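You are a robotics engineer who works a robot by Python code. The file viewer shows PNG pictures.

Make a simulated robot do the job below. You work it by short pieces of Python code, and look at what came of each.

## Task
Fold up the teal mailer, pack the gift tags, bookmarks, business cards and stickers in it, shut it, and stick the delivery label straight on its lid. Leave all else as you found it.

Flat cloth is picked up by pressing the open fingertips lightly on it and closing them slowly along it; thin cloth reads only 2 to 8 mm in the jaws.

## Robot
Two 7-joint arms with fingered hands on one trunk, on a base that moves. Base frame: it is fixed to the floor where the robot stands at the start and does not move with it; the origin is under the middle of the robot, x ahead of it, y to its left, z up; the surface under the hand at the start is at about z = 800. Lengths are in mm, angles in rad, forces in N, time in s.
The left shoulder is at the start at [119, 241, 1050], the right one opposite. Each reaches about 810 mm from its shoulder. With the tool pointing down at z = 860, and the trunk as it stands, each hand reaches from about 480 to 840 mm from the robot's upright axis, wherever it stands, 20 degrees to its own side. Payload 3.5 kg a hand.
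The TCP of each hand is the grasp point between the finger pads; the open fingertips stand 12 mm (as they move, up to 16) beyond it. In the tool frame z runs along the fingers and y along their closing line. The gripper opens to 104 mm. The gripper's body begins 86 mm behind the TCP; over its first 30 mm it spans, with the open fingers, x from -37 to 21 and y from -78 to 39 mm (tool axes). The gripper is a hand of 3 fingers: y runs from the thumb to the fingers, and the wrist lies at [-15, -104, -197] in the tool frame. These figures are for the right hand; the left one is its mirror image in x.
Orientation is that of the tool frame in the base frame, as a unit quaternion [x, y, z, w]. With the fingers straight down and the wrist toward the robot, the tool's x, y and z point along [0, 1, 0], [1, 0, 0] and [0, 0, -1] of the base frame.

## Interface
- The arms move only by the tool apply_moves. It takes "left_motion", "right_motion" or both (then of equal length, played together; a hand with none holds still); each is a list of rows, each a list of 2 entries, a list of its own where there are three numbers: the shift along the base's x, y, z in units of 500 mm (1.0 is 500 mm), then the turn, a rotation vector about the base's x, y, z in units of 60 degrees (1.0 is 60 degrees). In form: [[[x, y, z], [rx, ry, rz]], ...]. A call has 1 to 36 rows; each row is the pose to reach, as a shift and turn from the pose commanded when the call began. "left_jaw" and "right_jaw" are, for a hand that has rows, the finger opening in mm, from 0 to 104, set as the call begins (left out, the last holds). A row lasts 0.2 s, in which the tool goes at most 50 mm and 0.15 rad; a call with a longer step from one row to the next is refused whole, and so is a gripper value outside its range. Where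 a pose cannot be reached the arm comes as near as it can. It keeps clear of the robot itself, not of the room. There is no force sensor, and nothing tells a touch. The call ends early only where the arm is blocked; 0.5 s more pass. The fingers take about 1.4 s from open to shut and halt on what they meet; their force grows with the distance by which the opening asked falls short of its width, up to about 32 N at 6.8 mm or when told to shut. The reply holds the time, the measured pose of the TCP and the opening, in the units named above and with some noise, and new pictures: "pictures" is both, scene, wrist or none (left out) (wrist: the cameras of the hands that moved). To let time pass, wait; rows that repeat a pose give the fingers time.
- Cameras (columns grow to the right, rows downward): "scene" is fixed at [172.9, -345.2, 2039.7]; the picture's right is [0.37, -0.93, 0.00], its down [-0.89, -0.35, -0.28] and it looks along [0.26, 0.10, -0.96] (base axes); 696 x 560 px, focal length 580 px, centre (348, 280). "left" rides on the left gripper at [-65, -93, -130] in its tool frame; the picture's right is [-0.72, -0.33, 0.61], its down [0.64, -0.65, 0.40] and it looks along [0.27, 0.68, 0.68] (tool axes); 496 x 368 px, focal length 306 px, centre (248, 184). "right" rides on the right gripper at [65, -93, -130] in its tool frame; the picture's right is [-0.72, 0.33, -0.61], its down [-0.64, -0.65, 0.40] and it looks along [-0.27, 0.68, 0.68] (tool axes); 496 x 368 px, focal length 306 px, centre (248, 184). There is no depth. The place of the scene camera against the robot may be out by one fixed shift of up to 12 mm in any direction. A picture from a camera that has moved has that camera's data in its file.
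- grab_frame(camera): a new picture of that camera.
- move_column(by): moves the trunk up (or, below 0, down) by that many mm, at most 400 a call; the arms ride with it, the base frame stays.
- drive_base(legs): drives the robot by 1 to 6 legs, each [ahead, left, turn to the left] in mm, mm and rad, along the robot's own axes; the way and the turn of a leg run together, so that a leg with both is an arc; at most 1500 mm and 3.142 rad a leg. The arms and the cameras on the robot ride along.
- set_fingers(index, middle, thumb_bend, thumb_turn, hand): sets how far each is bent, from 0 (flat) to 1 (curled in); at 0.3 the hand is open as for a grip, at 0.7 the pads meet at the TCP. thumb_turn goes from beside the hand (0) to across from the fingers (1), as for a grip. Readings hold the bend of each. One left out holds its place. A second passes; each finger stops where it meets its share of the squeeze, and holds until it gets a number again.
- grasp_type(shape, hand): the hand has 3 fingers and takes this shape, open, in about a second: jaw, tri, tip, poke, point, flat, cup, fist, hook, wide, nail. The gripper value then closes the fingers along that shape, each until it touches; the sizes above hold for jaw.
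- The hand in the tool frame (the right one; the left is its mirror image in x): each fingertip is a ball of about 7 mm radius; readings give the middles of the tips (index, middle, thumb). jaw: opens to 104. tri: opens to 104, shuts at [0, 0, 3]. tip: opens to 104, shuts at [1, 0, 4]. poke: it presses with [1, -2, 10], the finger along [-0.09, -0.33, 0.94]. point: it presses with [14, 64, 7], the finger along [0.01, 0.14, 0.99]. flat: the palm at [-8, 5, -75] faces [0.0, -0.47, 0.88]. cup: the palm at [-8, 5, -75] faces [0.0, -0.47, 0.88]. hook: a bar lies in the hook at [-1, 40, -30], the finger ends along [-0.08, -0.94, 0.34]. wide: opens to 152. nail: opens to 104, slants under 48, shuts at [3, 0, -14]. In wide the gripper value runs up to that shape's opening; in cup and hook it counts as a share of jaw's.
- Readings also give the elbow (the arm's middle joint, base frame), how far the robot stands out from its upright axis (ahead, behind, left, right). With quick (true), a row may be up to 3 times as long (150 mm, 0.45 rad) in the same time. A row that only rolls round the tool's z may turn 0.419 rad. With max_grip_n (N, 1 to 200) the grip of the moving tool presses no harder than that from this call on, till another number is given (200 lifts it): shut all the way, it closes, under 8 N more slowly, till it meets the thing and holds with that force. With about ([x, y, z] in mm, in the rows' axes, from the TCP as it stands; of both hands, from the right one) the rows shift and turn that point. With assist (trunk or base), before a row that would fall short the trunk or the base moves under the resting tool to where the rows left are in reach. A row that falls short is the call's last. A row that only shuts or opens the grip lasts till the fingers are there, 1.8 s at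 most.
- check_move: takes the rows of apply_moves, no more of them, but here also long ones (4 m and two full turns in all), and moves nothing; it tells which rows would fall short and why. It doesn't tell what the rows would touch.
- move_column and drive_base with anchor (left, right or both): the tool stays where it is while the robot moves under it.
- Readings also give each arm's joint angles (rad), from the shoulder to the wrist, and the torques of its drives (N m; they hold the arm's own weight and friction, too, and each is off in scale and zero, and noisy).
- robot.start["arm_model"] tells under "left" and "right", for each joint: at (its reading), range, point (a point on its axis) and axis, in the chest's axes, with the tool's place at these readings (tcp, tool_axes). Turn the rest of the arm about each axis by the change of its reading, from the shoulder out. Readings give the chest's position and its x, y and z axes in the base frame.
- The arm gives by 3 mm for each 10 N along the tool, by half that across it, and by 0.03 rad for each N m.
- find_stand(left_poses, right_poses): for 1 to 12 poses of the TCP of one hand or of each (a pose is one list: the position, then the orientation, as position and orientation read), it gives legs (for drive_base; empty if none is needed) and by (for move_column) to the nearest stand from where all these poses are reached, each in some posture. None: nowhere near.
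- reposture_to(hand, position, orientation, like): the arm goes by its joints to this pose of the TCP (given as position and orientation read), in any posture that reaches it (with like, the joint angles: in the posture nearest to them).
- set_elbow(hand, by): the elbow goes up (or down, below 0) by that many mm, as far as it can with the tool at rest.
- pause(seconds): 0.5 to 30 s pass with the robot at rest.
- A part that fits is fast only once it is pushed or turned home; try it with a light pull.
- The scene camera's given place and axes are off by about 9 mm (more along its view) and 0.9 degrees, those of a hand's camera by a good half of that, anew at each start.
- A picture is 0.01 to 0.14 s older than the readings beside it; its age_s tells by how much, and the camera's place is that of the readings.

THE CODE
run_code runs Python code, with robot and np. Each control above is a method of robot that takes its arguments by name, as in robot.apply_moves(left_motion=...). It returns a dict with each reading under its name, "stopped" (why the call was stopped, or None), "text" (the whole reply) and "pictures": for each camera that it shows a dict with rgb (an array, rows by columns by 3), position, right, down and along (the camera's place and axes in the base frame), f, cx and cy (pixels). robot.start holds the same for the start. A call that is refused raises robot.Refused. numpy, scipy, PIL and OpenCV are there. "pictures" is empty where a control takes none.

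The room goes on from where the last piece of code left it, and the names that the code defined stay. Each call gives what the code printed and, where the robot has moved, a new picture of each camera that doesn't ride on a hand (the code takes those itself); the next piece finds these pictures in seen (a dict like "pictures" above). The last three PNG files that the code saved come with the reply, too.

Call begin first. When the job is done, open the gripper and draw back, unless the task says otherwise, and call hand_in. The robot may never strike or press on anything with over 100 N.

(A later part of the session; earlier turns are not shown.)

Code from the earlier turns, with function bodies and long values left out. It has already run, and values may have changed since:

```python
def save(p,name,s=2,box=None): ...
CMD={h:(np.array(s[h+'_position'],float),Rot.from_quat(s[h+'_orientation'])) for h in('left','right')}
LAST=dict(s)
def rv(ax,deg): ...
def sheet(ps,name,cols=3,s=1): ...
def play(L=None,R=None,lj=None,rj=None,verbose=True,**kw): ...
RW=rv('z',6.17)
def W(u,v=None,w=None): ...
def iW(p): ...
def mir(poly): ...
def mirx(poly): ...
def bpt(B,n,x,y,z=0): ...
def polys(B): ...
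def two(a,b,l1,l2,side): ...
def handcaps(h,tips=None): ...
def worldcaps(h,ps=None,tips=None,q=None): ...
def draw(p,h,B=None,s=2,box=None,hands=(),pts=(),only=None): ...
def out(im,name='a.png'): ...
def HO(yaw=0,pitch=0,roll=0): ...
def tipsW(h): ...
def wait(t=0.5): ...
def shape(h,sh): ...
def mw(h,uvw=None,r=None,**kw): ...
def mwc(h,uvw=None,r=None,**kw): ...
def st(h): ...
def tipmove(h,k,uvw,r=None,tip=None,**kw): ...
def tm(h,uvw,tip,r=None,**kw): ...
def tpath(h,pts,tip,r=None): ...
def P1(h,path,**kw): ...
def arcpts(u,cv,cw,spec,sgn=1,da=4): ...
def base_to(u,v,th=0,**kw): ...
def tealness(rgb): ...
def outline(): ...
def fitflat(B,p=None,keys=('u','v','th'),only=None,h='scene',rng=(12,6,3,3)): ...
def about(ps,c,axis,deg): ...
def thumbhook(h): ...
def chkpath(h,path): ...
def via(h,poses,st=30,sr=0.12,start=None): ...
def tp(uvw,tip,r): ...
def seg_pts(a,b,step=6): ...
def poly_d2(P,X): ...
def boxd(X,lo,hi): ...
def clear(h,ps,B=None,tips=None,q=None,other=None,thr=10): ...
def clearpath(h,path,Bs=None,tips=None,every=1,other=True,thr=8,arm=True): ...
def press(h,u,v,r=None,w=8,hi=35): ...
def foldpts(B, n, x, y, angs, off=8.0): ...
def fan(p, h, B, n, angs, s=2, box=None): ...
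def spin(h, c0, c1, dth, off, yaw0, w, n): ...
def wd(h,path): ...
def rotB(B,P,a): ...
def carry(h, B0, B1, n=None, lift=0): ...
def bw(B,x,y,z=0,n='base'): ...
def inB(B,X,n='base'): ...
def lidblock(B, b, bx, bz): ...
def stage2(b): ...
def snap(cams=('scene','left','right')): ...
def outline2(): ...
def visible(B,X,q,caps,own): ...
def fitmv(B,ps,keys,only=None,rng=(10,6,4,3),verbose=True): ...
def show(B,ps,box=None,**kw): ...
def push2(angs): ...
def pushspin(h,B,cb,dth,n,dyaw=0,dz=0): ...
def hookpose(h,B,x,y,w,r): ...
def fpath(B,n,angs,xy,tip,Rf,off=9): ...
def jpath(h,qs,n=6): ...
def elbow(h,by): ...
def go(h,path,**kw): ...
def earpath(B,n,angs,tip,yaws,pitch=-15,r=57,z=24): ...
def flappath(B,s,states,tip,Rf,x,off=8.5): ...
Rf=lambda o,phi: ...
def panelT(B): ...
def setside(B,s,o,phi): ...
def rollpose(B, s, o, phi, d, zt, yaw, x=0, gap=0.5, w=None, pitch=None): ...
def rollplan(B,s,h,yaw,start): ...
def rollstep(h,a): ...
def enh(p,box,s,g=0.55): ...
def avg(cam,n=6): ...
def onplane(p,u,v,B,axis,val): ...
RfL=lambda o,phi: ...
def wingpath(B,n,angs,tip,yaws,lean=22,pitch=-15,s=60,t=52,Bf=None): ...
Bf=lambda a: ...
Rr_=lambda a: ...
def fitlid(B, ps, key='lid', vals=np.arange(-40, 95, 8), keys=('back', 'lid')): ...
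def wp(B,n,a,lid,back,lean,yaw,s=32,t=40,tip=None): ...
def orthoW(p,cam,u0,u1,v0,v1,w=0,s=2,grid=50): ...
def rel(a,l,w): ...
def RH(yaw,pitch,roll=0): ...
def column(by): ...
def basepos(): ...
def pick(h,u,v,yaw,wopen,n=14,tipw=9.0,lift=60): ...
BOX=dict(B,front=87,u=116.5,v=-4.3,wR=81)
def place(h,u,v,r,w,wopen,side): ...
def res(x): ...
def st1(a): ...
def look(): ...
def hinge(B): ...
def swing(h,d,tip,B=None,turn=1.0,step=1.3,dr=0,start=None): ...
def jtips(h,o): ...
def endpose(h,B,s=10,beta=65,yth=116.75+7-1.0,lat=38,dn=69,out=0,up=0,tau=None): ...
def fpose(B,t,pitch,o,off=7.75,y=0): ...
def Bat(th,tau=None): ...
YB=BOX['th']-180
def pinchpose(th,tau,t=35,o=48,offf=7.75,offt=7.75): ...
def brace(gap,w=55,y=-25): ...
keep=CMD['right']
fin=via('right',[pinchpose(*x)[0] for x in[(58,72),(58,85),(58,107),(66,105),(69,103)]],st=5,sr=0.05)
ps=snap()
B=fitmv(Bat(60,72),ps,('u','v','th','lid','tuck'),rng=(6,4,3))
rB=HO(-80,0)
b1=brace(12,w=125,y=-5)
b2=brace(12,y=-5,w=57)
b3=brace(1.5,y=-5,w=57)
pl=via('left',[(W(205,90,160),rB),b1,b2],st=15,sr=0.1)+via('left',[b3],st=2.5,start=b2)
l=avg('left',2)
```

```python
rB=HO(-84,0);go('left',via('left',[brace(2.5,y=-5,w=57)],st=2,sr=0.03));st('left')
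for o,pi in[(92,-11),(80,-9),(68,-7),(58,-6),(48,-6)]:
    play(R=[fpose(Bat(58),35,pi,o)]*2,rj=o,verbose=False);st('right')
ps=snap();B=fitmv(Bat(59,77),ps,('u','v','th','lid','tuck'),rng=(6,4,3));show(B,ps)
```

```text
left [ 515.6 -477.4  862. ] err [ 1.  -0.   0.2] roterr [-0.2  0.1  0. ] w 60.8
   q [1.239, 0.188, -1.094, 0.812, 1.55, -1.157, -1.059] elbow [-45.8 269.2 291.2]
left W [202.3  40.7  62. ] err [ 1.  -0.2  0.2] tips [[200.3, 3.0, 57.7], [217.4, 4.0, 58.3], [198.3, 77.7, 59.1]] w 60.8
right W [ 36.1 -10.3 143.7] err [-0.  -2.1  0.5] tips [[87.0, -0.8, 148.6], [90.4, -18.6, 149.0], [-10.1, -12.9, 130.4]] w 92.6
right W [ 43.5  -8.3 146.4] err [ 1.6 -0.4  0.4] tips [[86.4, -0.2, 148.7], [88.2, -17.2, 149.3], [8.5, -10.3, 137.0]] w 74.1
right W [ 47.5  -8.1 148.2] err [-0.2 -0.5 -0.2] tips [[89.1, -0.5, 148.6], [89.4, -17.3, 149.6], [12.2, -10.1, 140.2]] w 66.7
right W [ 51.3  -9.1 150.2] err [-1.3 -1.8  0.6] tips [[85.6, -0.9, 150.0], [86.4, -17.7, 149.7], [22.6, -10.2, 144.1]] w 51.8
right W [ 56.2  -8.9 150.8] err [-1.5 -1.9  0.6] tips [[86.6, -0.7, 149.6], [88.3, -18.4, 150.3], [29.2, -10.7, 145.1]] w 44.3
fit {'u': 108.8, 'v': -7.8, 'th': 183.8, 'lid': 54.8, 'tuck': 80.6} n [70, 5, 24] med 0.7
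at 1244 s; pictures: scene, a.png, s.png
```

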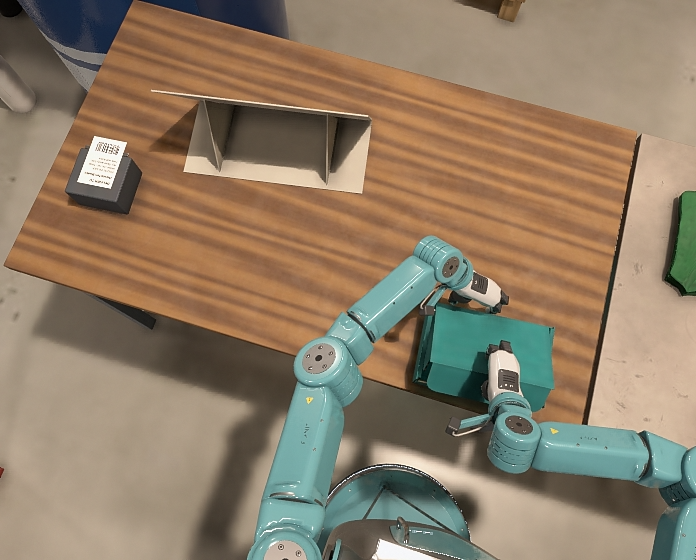

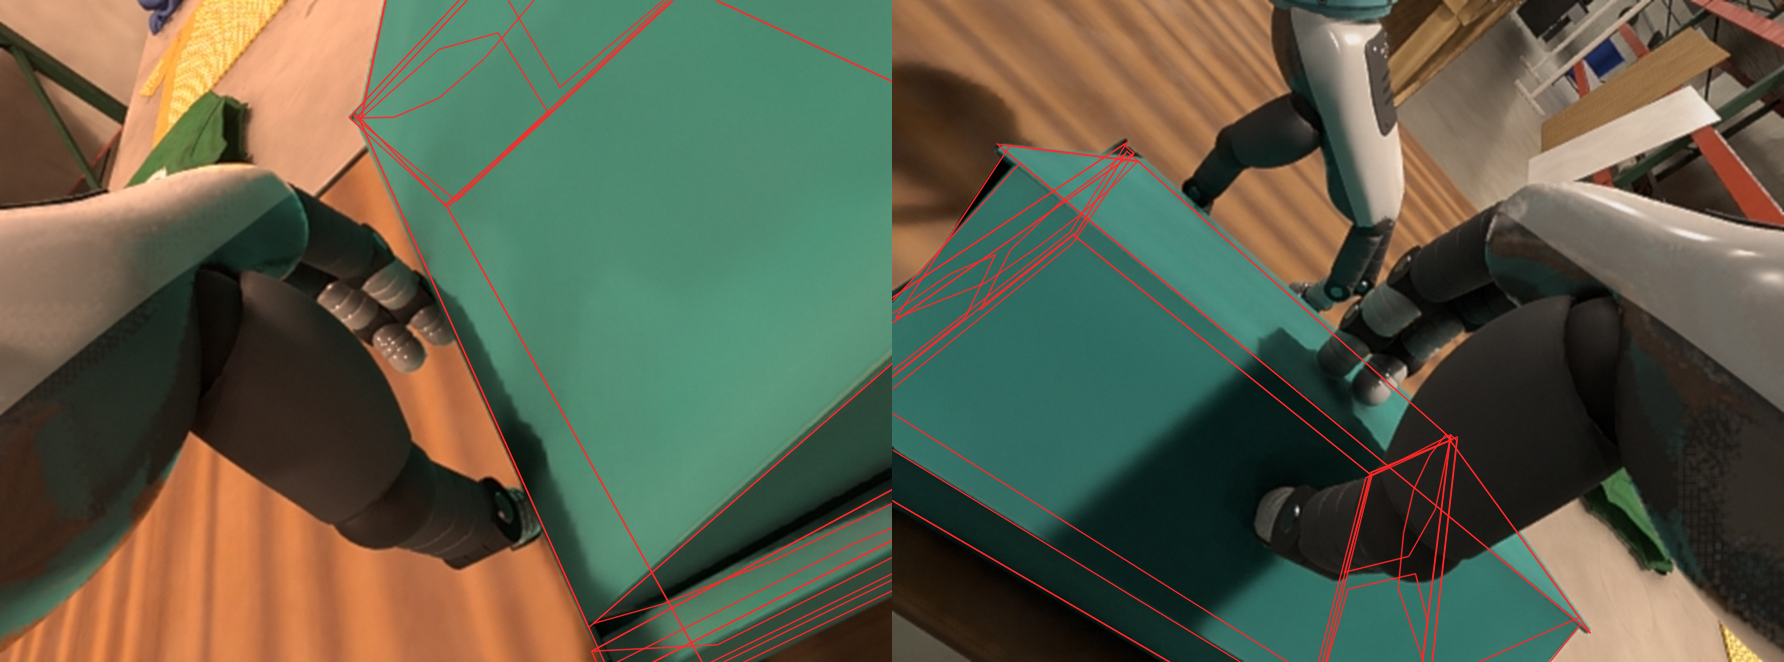

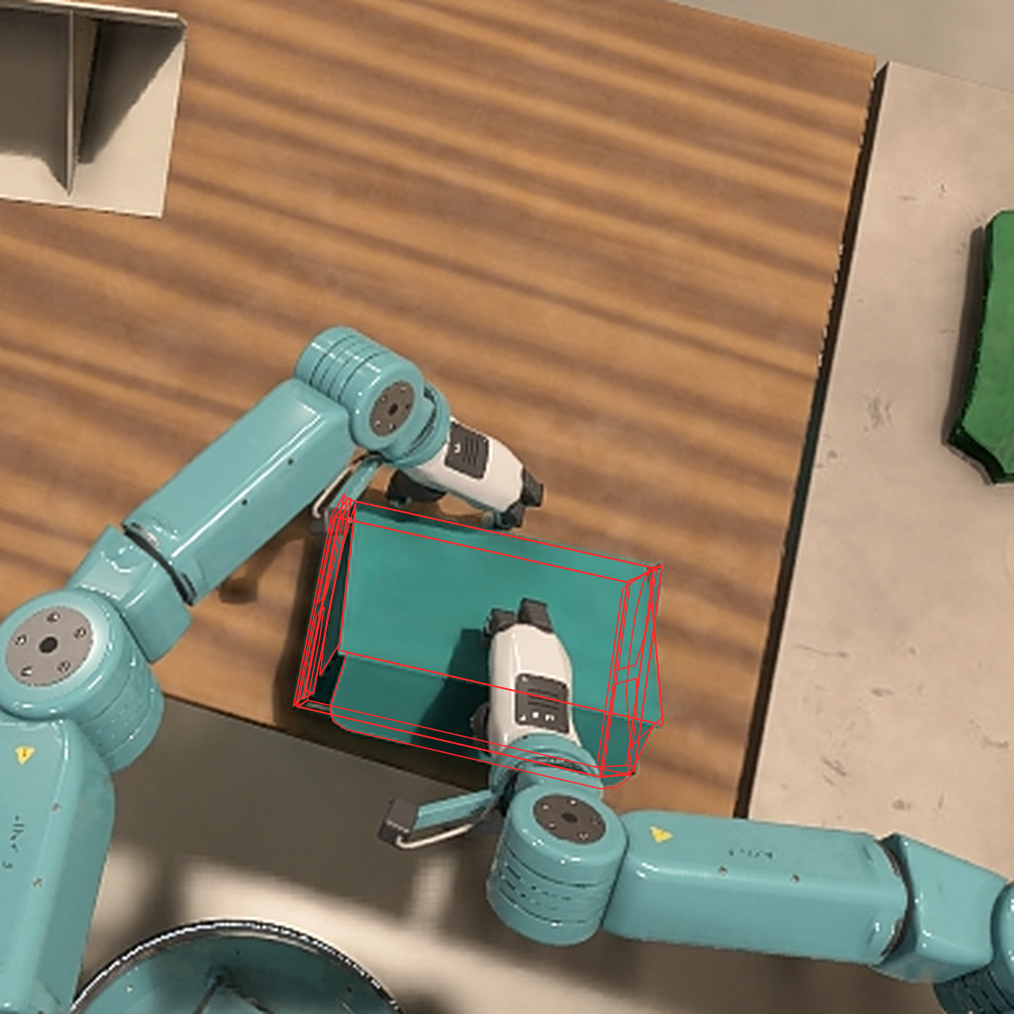

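```python
BOX.update(u=109.3,v=-7.5,th=183.7);YB=BOX['th']-180
go('left',via('left',[brace(1.0,y=-5,w=57)],st=2,sr=0.03));st('left')
print(LAST['right_fingertips'])
def pinch2(th,tau,t=35,offf=7.25,offt=7.25):
    T=np.array(LAST['right_fingertips']);F=T[:2].mean(0);Th=T[2];L_=np.hypot(*(F-Th)[1:]);a0=np.degrees(np.arctan2(-(F-Th)[2],(F-Th)[1]))
    B2=Bat(th,tau);Pf=bpt(B2,'lid',-315+t,0,-offf)
    ss=np.arange(5,71,0.25);Pt=np.array([bpt(B2,'tuck',-315-s,0,-offt) for s in ss]);i=np.abs(np.linalg.norm(Pt-Pf,axis=1)-L_).argmin()
    d=rv('z',-YB).apply(RW.inv().apply(Pf-Pt[i]));pitch=-np.degrees(np.arctan2(d[2],d[0]))+a0
    r=HO(YB,pitch);return (Pf-r.apply(F),r),pitch,ss[i]
for x in[(58,80),(58,92),(58,100),(58,106)]: e=pinch2(*x);print(x,iW(e[0][0]),e[1:])
go('right',via('right',[pinch2(*x)[0] for x in[(58,86),(58,92),(58,100),(58,105)]],st=3,sr=0.03));st('right');st('left')
ps=snap();B=fitmv(Bat(58,103),ps,('u','v','th','lid','tuck'),rng=(6,4,3));show(B,ps)
```

```text
left [ 509.9 -478.5  861.1] err [-1.1 -0.4 -0.6] roterr [-0.2 -0.   0.1] w 60.8
   q [1.23, 0.202, -1.098, 0.848, 1.543, -1.152, -1.038] elbow [-46.1 273.8 283.4]
left W [196.6  40.2  61.1] err [-1.2 -0.3 -0.6] tips [[194.6, 2.6, 56.8], [211.6, 3.6, 57.4], [192.5, 77.2, 58.2]] w 60.8
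[[6.3, 32.7, 3.6], [-10.8, 29.5, 3.7], [-0.8, -28.8, 2.9]]
(58, 80) [ 55.3  -8.7 149.4] (np.float64(-6.258651001006411), np.float64(31.0))
(58, 92) [ 55.7  -8.7 144.4] (np.float64(-15.5770165444951), np.float64(36.25))
(58, 100) [ 56.6  -8.7 140.4] (np.float64(-22.930130924392728), np.float64(40.75))
(58, 106) [ 57.6  -8.6 137.3] (np.float64(-28.993242471068438), np.float64(44.5))
right [ 376.4 -542.6  940.7] err [-0.4 -0.6  2.8] roterr [-0.2  0.1  0.3] w 47.1
   q [1.379, 0.279, -1.845, 2.182, 0.028, -1.812, 1.81] elbow [ -45.6 -301.   308.5]
right W [ 56.9  -9.2 140.7] err [-0.5 -0.6  2.8] tips [[85.6, -1.5, 151.8], [86.9, -18.0, 152.3], [30.7, -11.1, 122.6]] w 47.1
left W [196.4  40.4  61.3] err [-1.3 -0.1 -0.4] tips [[194.4, 2.8, 57.0], [211.5, 3.8, 57.6], [192.2, 77.4, 58.4]] w 61.1
fit {'u': 108.5, 'v': -7.7, 'th': 184.0, 'lid': 57.6, 'tuck': 90.7} n [75, 4, 24] med 0.88
at 1248 s; pictures: scene, a.png, s.png
```

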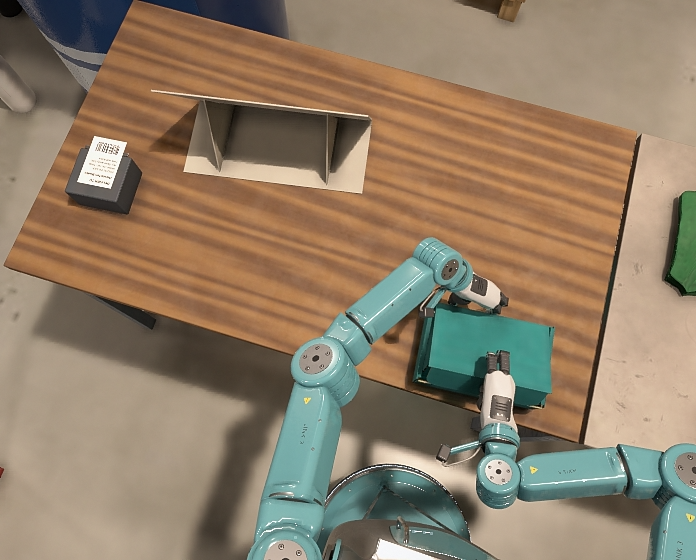

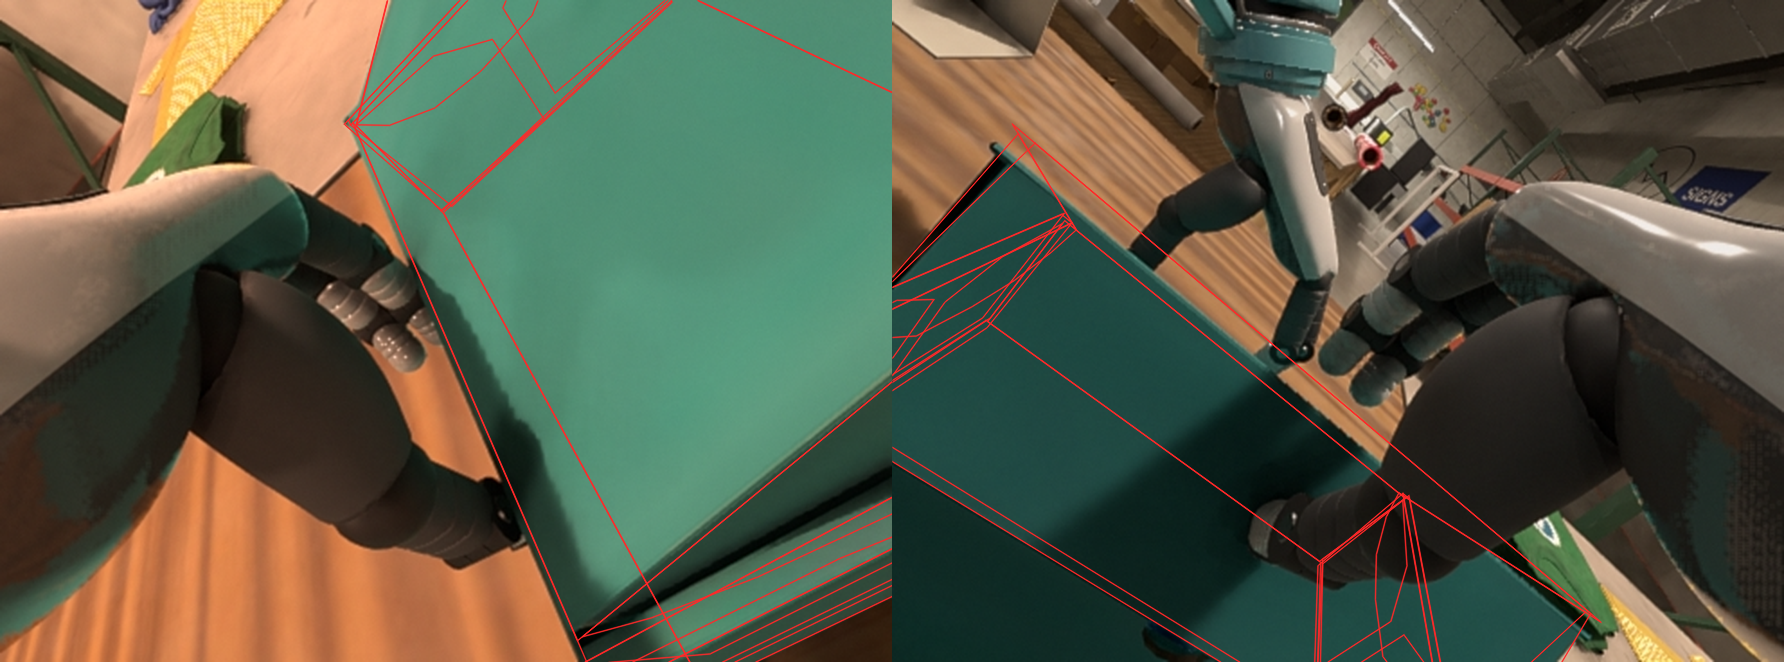

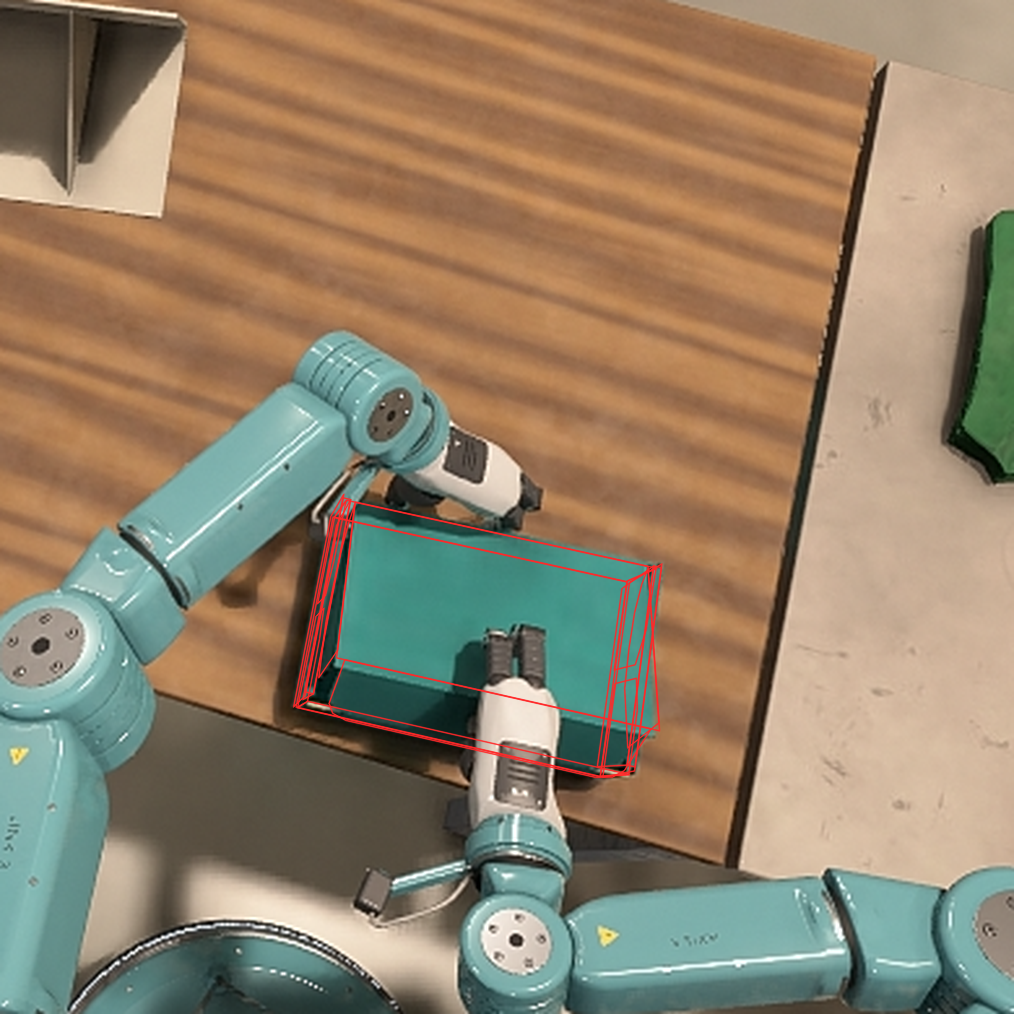

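```python
r=avg('right',5);s=avg('scene',5)
out(enh(r,(0,60,330,368),3.6,0.5),'a.png');out(enh(s,(405,355,565,425),8,0.55),'b.png')
B=fitmv(Bat(65,90),[dict(p) for p in ps],('lid','tuck'),rng=(6,4,3))
print([inB(B,W(t),n).round(1) for t,n in zip(tipsW('right'),('lid','lid','tuck'))],inB(B,bpt(B,'tuck',-386,0,0),'front'))
out(draw(ps[2],'right',B,1.8),'s.png')
```

```text
fit {'lid': 60.9, 'tuck': 91.1} n [79, 4, 15] med 0.9
[array([-280.4,   -7.5,  -21.7]), array([-280.3,    9. ,  -22.3]), array([-343.9,   -1.5,   -2.7])] [163.2  -0.   -9.4]
at 1248 s; pictures: a.png, b.png, s.png
```

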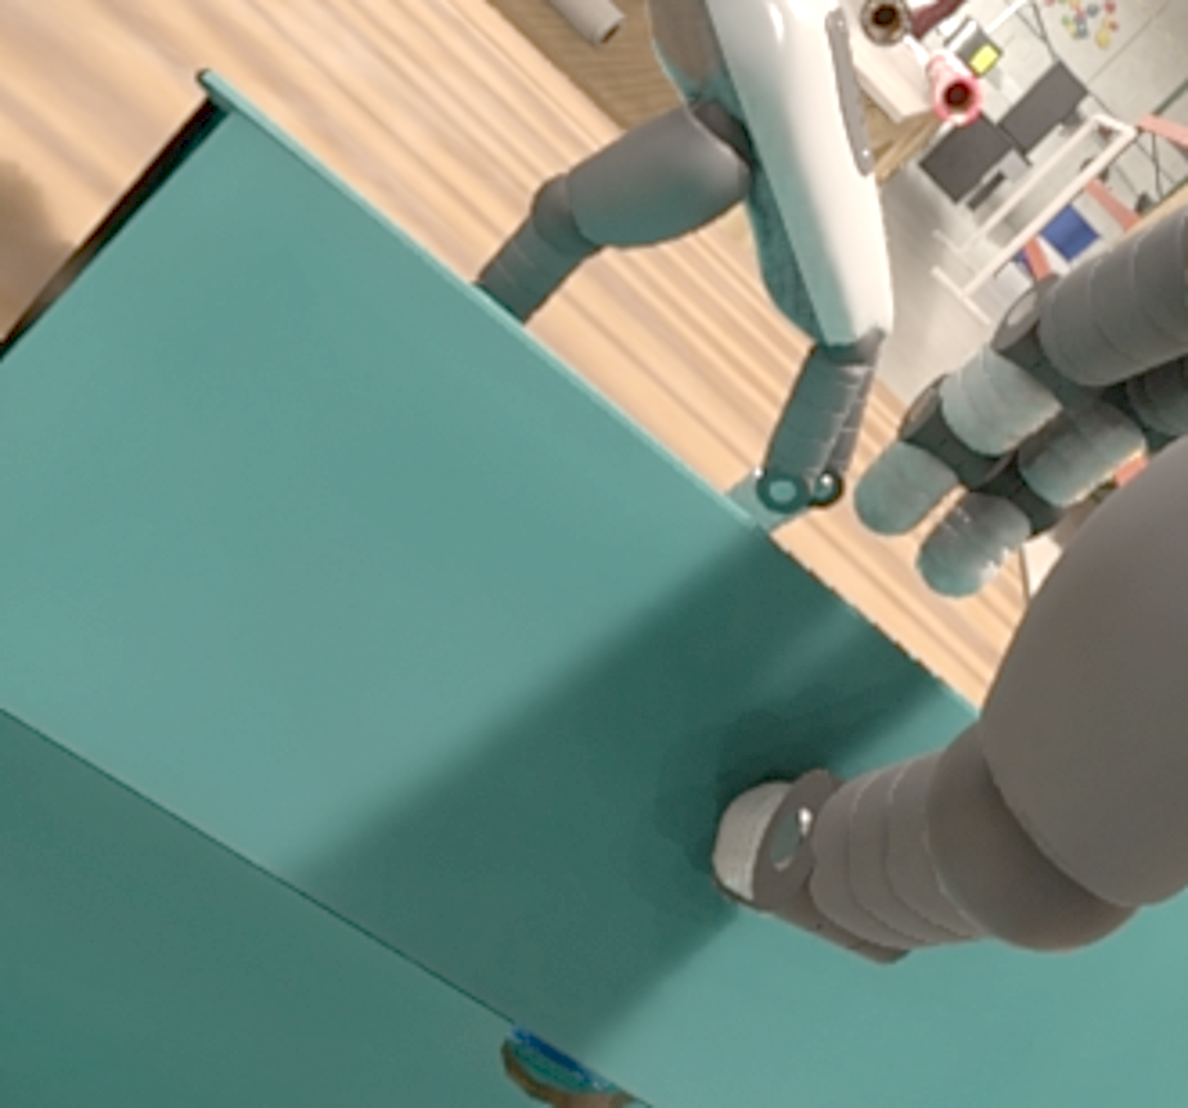

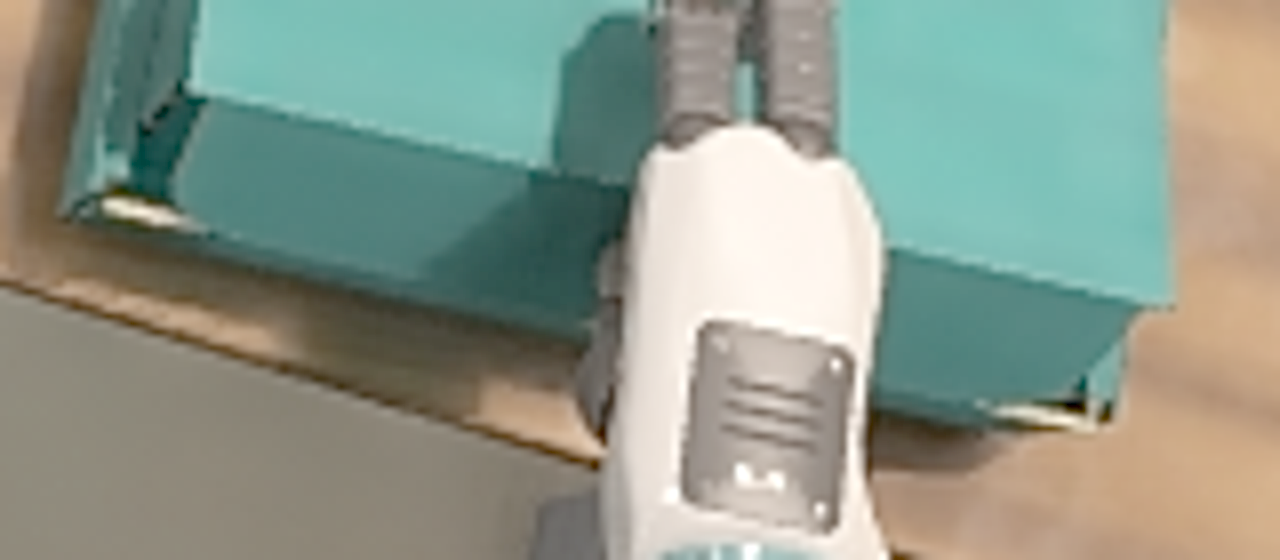

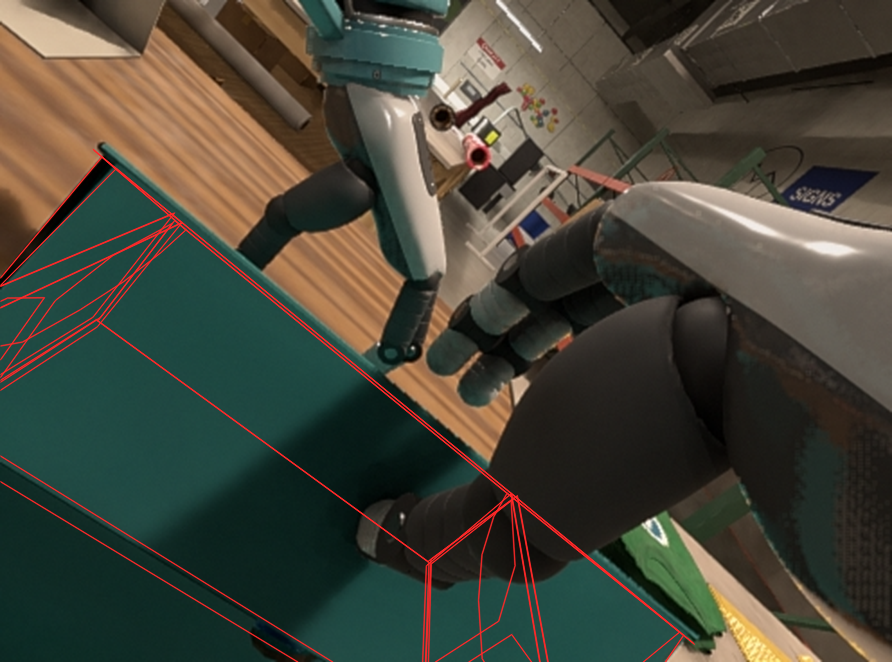

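```python
go('right',via('right',[pinch2(*x)[0] for x in[(58,100),(58,92),(57,84),(56,78)]],st=3,sr=0.03));st('right')
for o,pi in[(60,-7),(72,-9),(80,-13)]:
    play(R=[fpose(Bat(56),35,pi,o)]*2,rj=o,verbose=False);st('right')
ps=snap();B=fitmv(Bat(56,77),ps,('u','v','th','lid','tuck'),rng=(6,4,3));show(B,ps)
print([inB(B,W(t),n).round(1) for t,n in zip(tipsW('right'),('lid','lid','tuck'))],LAST['right_fingertips'])
```

```text
right [ 377.2 -542.9  954.6] err [ 0.  -1.4  0.7] roterr [-0.2 -0.2  0.2] w 47.6
   q [1.438, 0.312, -1.562, 2.072, 0.602, -1.682, 1.609] elbow [ -38.1 -310.7  331.6]
right W [ 57.7  -9.6 154.6] err [-0.1 -1.4  0.7] tips [[88.3, -1.9, 153.2], [89.8, -18.3, 153.6], [26.5, -11.9, 149.1]] w 47.6
right W [ 52.8  -7.8 153.1] err [0.5 0.9 0.8] tips [[90.2, 0.5, 153.9], [90.7, -16.0, 153.8], [15.3, -10.9, 144.8]] w 58.8
right W [ 46.8  -9.5 152. ] err [ 0.4 -0.4  1.9] tips [[89.5, -1.0, 154.7], [90.2, -16.6, 154.6], [3.5, -12.2, 142.4]] w 70.6
right W [ 43.9  -8.7 147. ] err [1.1 0.6 0.8] tips [[89.8, 0.5, 154.6], [91.3, -17.1, 153.3], [-1.5, -12.2, 133.5]] w 79.4
fit {'u': 108.4, 'v': -7.6, 'th': 184.1, 'lid': 53.1, 'tuck': 69.1} n [73, 4, 29] med 0.56
[array([-279.4,   -9.4,  -10.3]), array([-278.4,    8.2,   -9.3]), array([-380. ,   -3.3,   -6.1])] [[6.0, 46.9, 3.0], [-11.6, 46.9, 4.4], [-0.4, -47.4, 2.9]]
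at 1254 s; pictures: scene, a.png, s.png
```

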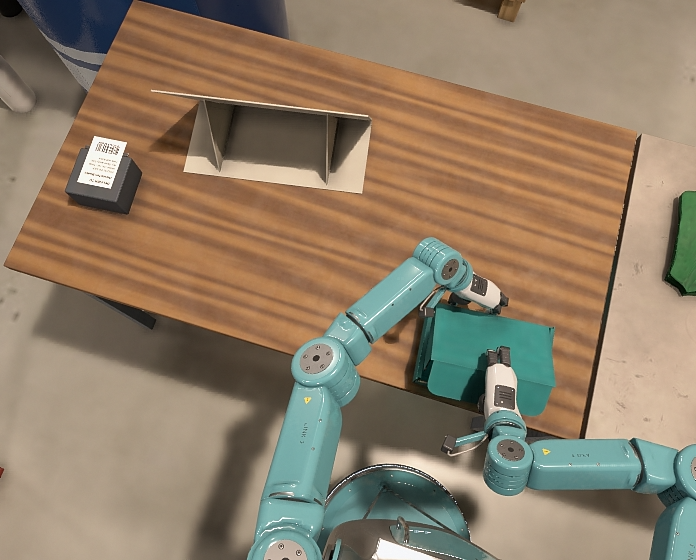

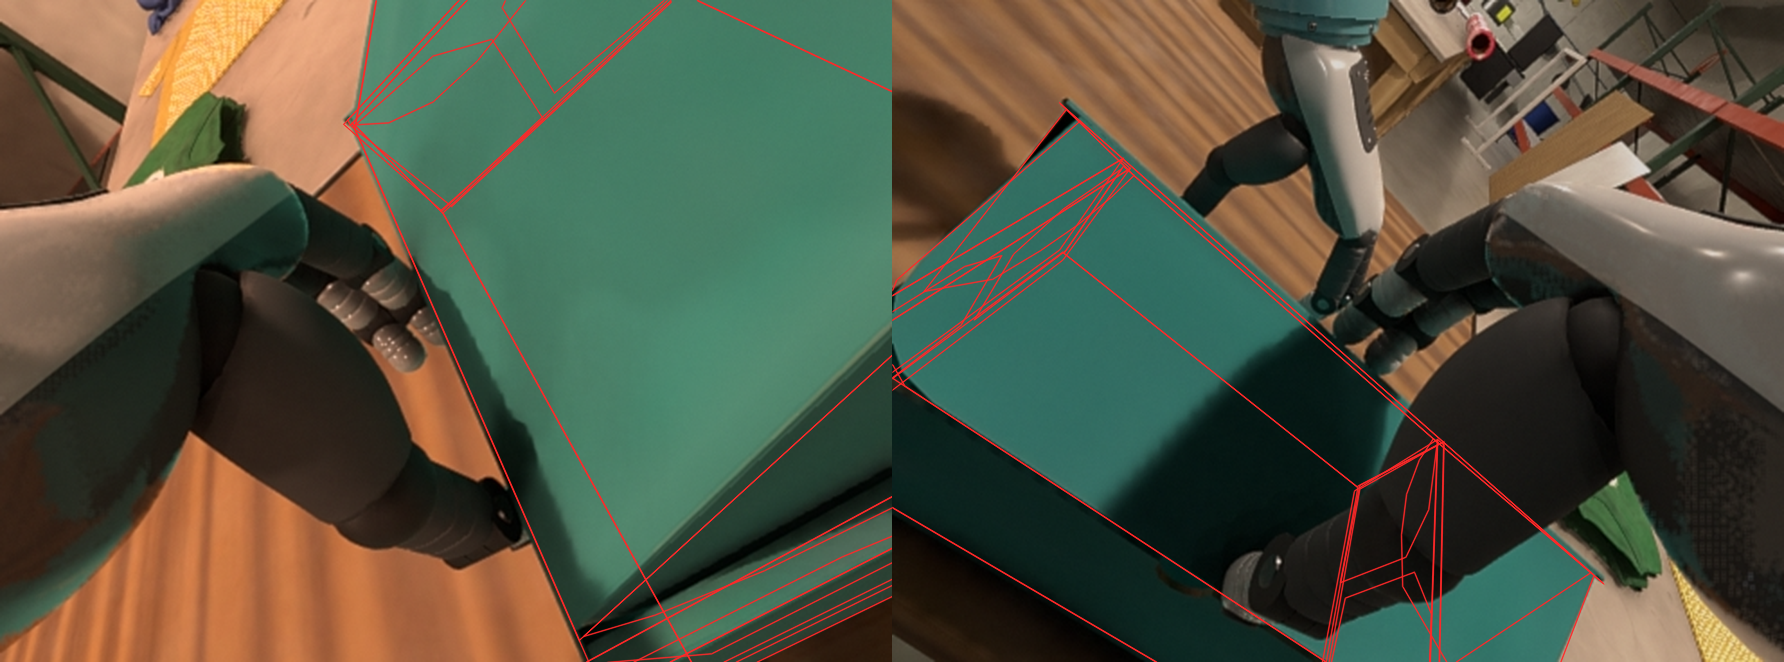

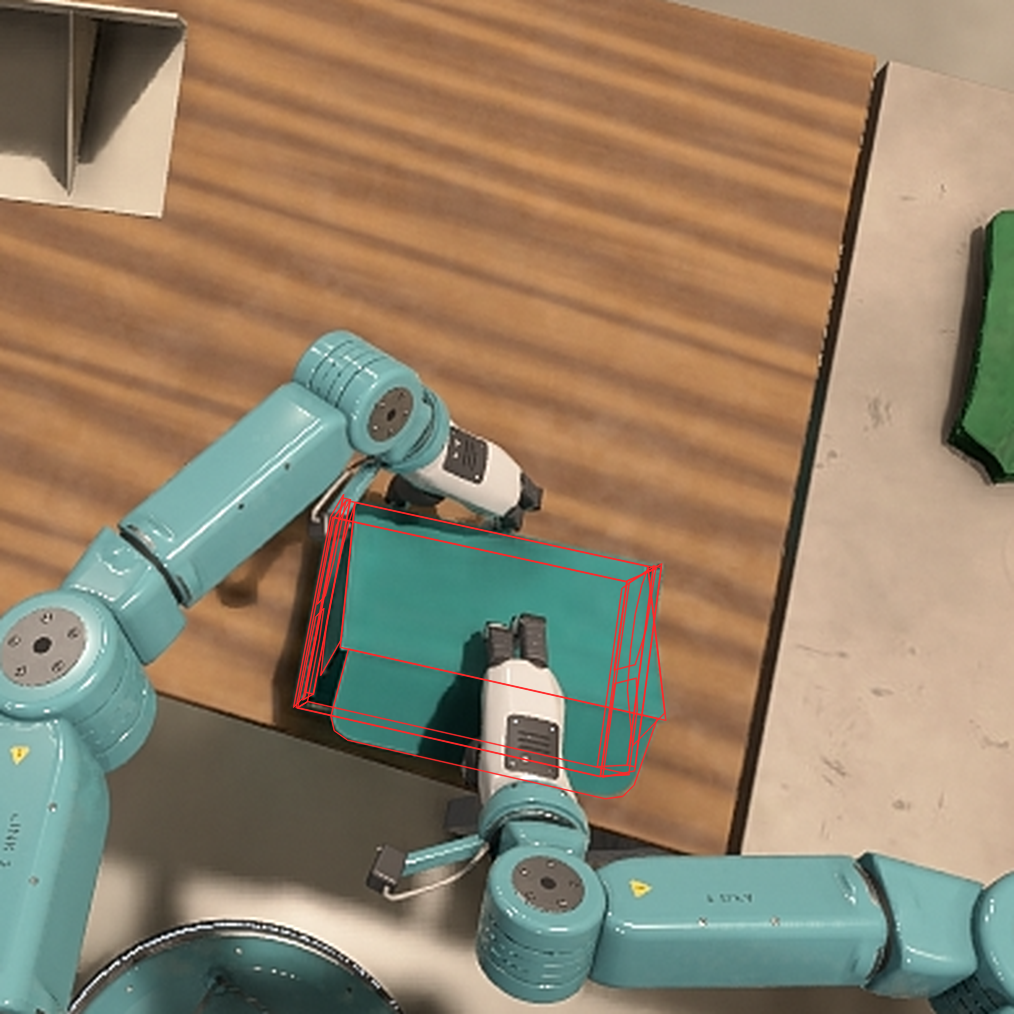

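```python
BOX.update(u=108.6,v=-7.6,th=184.0);YB=BOX['th']-180
play(R=[fpose(Bat(56),35,-8,80)]*2,verbose=False)
play(R=[fpose(Bat(56),35,-8,68)]*2,rj=68,verbose=False);st('right')
def pinch3(th,tau,s=53,offf=8.5,offt=6):
    T=np.array(LAST['right_fingertips']);F=T[:2].mean(0);Th=T[2];L_=np.hypot(*(F-Th)[1:]);a0=np.degrees(np.arctan2(-(F-Th)[2],(F-Th)[1]))
    B2=Bat(th,tau);Pt=bpt(B2,'tuck',-315-s,0,-offt)
    ts=np.arange(15,120,0.25);Pf=np.array([bpt(B2,'lid',-315+t,0,-offf) for t in ts]);i=np.abs(np.linalg.norm(Pf-Pt,axis=1)-L_).argmin()
    d=rv('z',-YB).apply(RW.inv().apply(Pf[i]-Pt));pitch=-np.degrees(np.arctan2(d[2],d[0]))+a0
    r=HO(YB,pitch);return (Pt-r.apply(Th),r),pitch,ts[i]
seq=[(56,70),(56,78),(56,86),(56,94),(56,100),(56,105)]
for x in seq: e=pinch3(*x);print(x,iW(e[0][0]),e[1:])
go('right',via('right',[pinch3(*x)[0] for x in seq],st=3,sr=0.03));st('right');st('left')
ps=snap();B=fitmv(Bat(57,102),ps,('lid','tuck'),rng=(8,6,4,3));show(B,ps)
print([inB(B,W(t),n).round(1) for t,n in zip(tipsW('right'),('lid','lid','tuck'))],inB(B,bpt(B,'tuck',-386,0,0),'front'))
```

```text
right W [ 50.  -10.7 150.5] err [ 2.4 -1.4 -0.6] tips [[92.2, -1.4, 151.6], [93.7, -18.6, 152.8], [12.2, -13.6, 140.6]] w 72.5
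(56, 70) [ 46.9 -11.6 150.7] (np.float64(-9.36524589743583), np.float64(35.5))
(56, 78) [ 50.4 -11.4 146.3] (np.float64(-12.202043945962753), np.float64(39.5))
(56, 86) [ 54.9 -11.1 142. ] (np.float64(-14.093743386432967), np.float64(44.75))
(56, 94) [ 60.3 -10.7 137.8] (np.float64(-15.084594999009498), np.float64(51.0))
(56, 100) [ 65.  -10.4 134.6] (np.float64(-14.971594917495217), np.float64(56.75))
(56, 105) [ 69.2 -10.1 132.1] (np.float64(-14.416697236822149), np.float64(62.0))
right [ 388.9 -541.8  932.6] err [0.2 0.4 0.5] roterr [-0.   0.2  0.1] w 70.4
   q [1.396, 0.323, -1.691, 2.096, 0.333, -1.662, 1.695] elbow [ -44.3 -314.8  320. ]
right W [ 69.5  -9.7 132.6] err [0.2 0.3 0.5] tips [[109.0, -1.7, 139.5], [110.3, -17.9, 140.0], [27.5, -12.9, 119.5]] w 70.4
left W [196.6  40.6  61. ] err [-1.1  0.1 -0.7] tips [[194.7, 3.5, 57.0], [211.7, 4.0, 57.3], [192.5, 77.6, 58.1]] w 61.4
fit {'lid': 57.7, 'tuck': 94.4} n [74, 5, 22] med 1.19
[array([-254.3,   -5.9,  -16.1]), array([-254.4,   10.3,  -16.6]), array([-356.3,   -0.4,   -4.3])] [170.5  -0.   -5. ]
at 1259 s; pictures: scene, a.png, s.png
```

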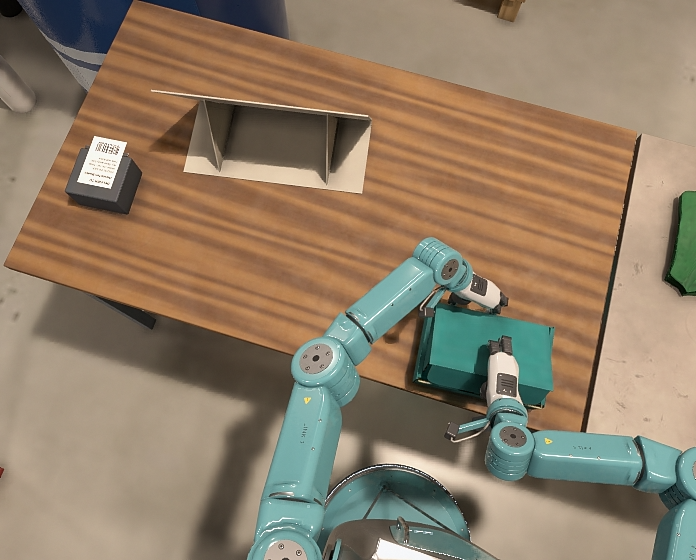

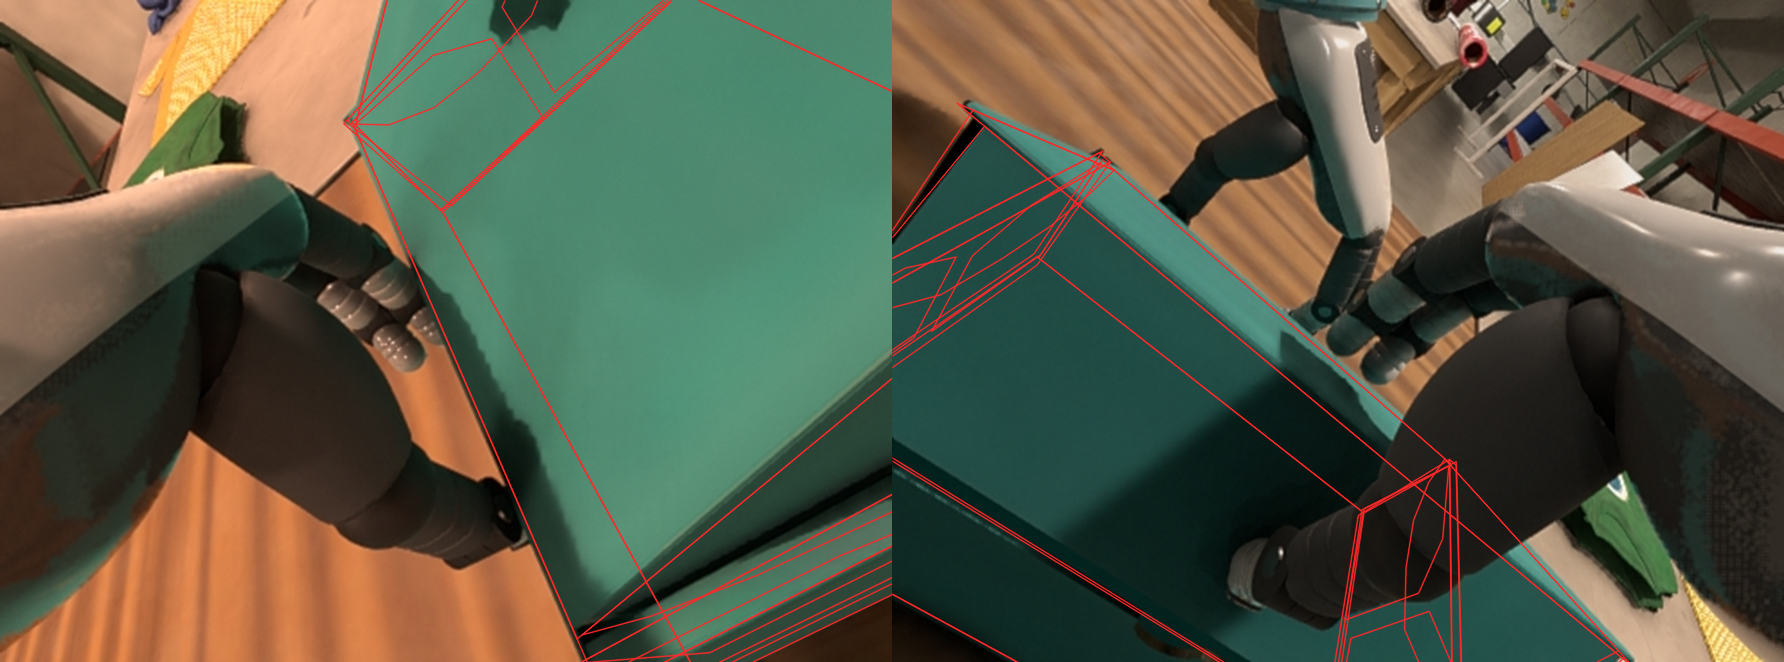

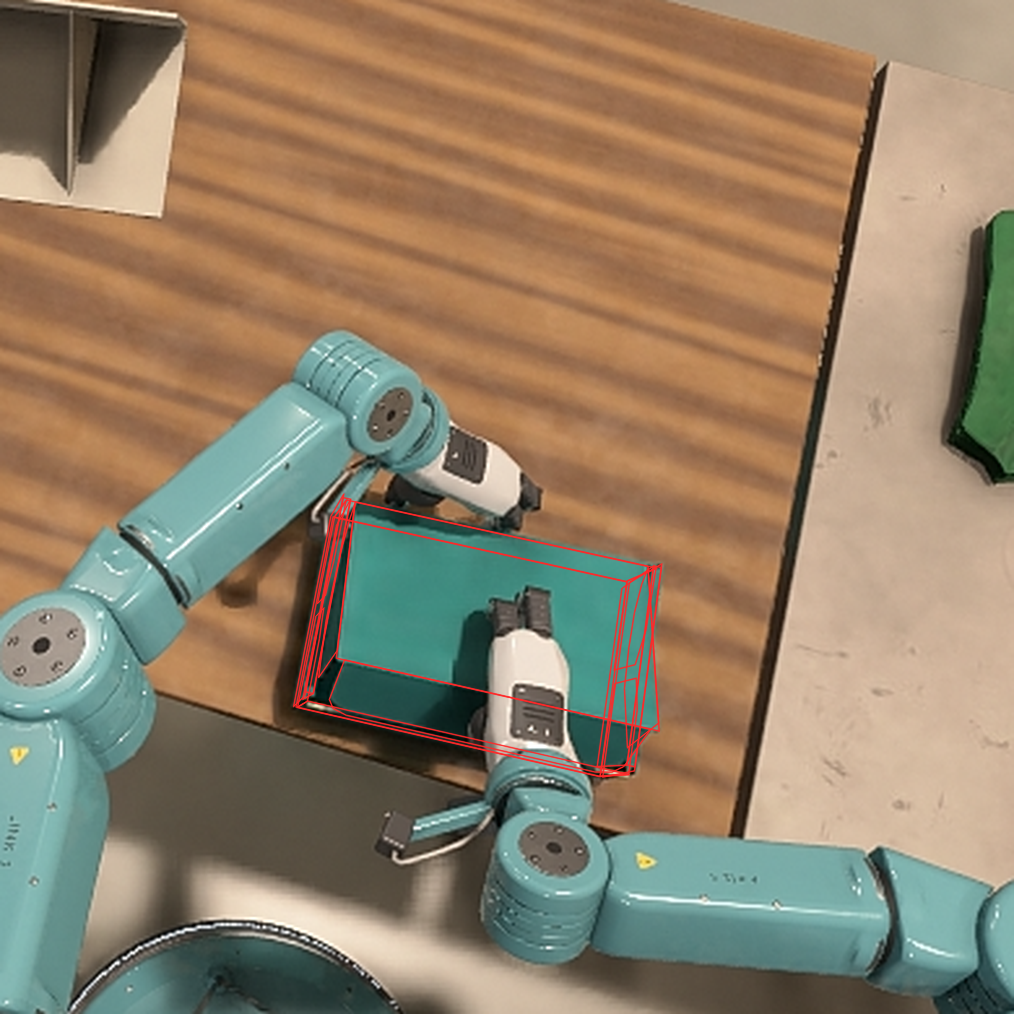

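```python
r=avg('right',5);s=avg('scene',6)
out(enh(r,(0,200,240,368),5,0.45),'a.png');out(enh(s,(405,355,565,425),8,0.55),'b.png')
```

```text
at 1260 s; pictures: a.png, b.png
```

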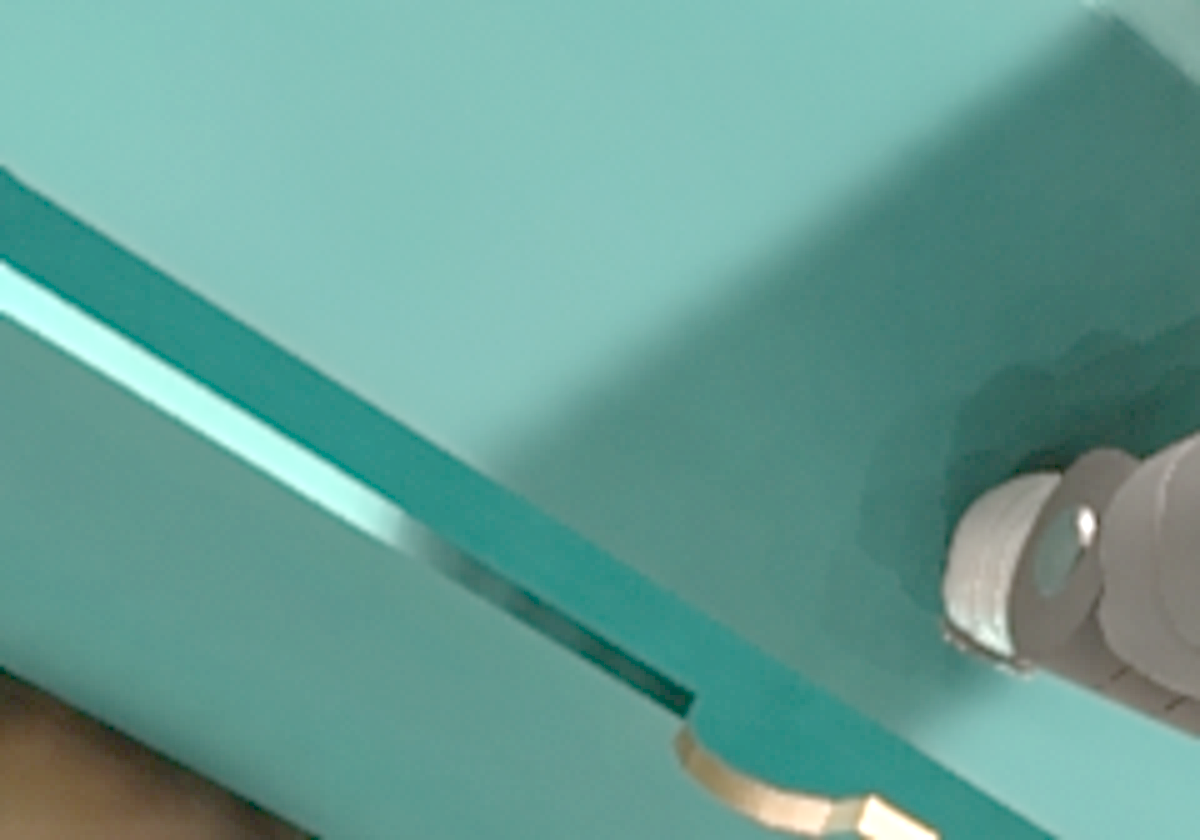

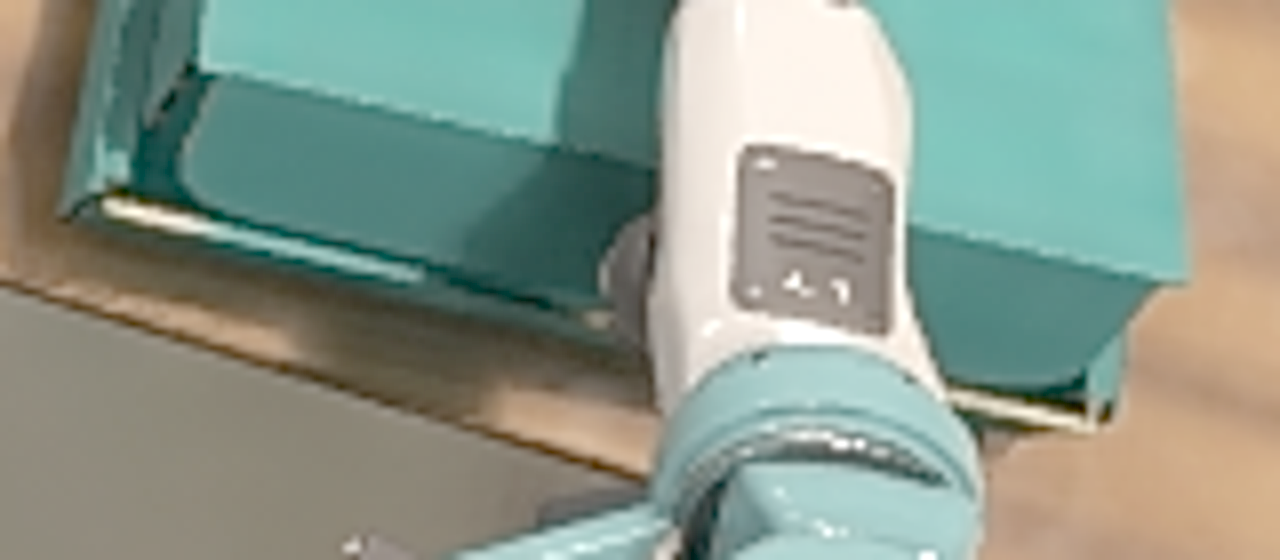

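```python
c=iW(CMD['right'][0]);mw('right',c+[4.5,0.3,-0.5],st=1.5,verbose=False);st('right')
ims=[enh(avg('right',2),(0,200,240,368),3,0.45)];s=avg('scene',4);sc=[enh(s,(405,355,565,425),7,0.55)]
BH=dict(BOX)
go('right',swing('right',4,[0,-42,3],BH,turn=0.7,step=0.8));st('right')
ims.append(enh(avg('right',2),(0,200,240,368),3,0.45));s=avg('scene',4);sc.append(enh(s,(405,355,565,425),7,0.55))
sheet(ims,'a.png',2);sheet(sc,'b.png',1)
```

```text
right W [ 72.7 -11.  132.4] err [-1.  -1.2  0.8] tips [[112.3, -3.0, 139.3], [113.5, -19.1, 139.8], [33.0, -13.8, 119.3]] w 70.3
right [ 390.3 -542.2  923.5] err [ 0.2 -0.3  0.7] roterr [-0.2  0.1  0.1] w 65.8
   q [1.384, 0.321, -1.745, 2.093, 0.25, -1.655, 1.73] elbow [ -46.7 -312.3  315.4]
right W [ 70.8 -10.3 123.5] err [ 0.2 -0.3  0.7] tips [[110.0, -2.3, 132.4], [111.2, -18.4, 132.9], [32.1, -13.2, 109.5]] w 65.8
at 1262 s; pictures: scene, a.png, b.png
```

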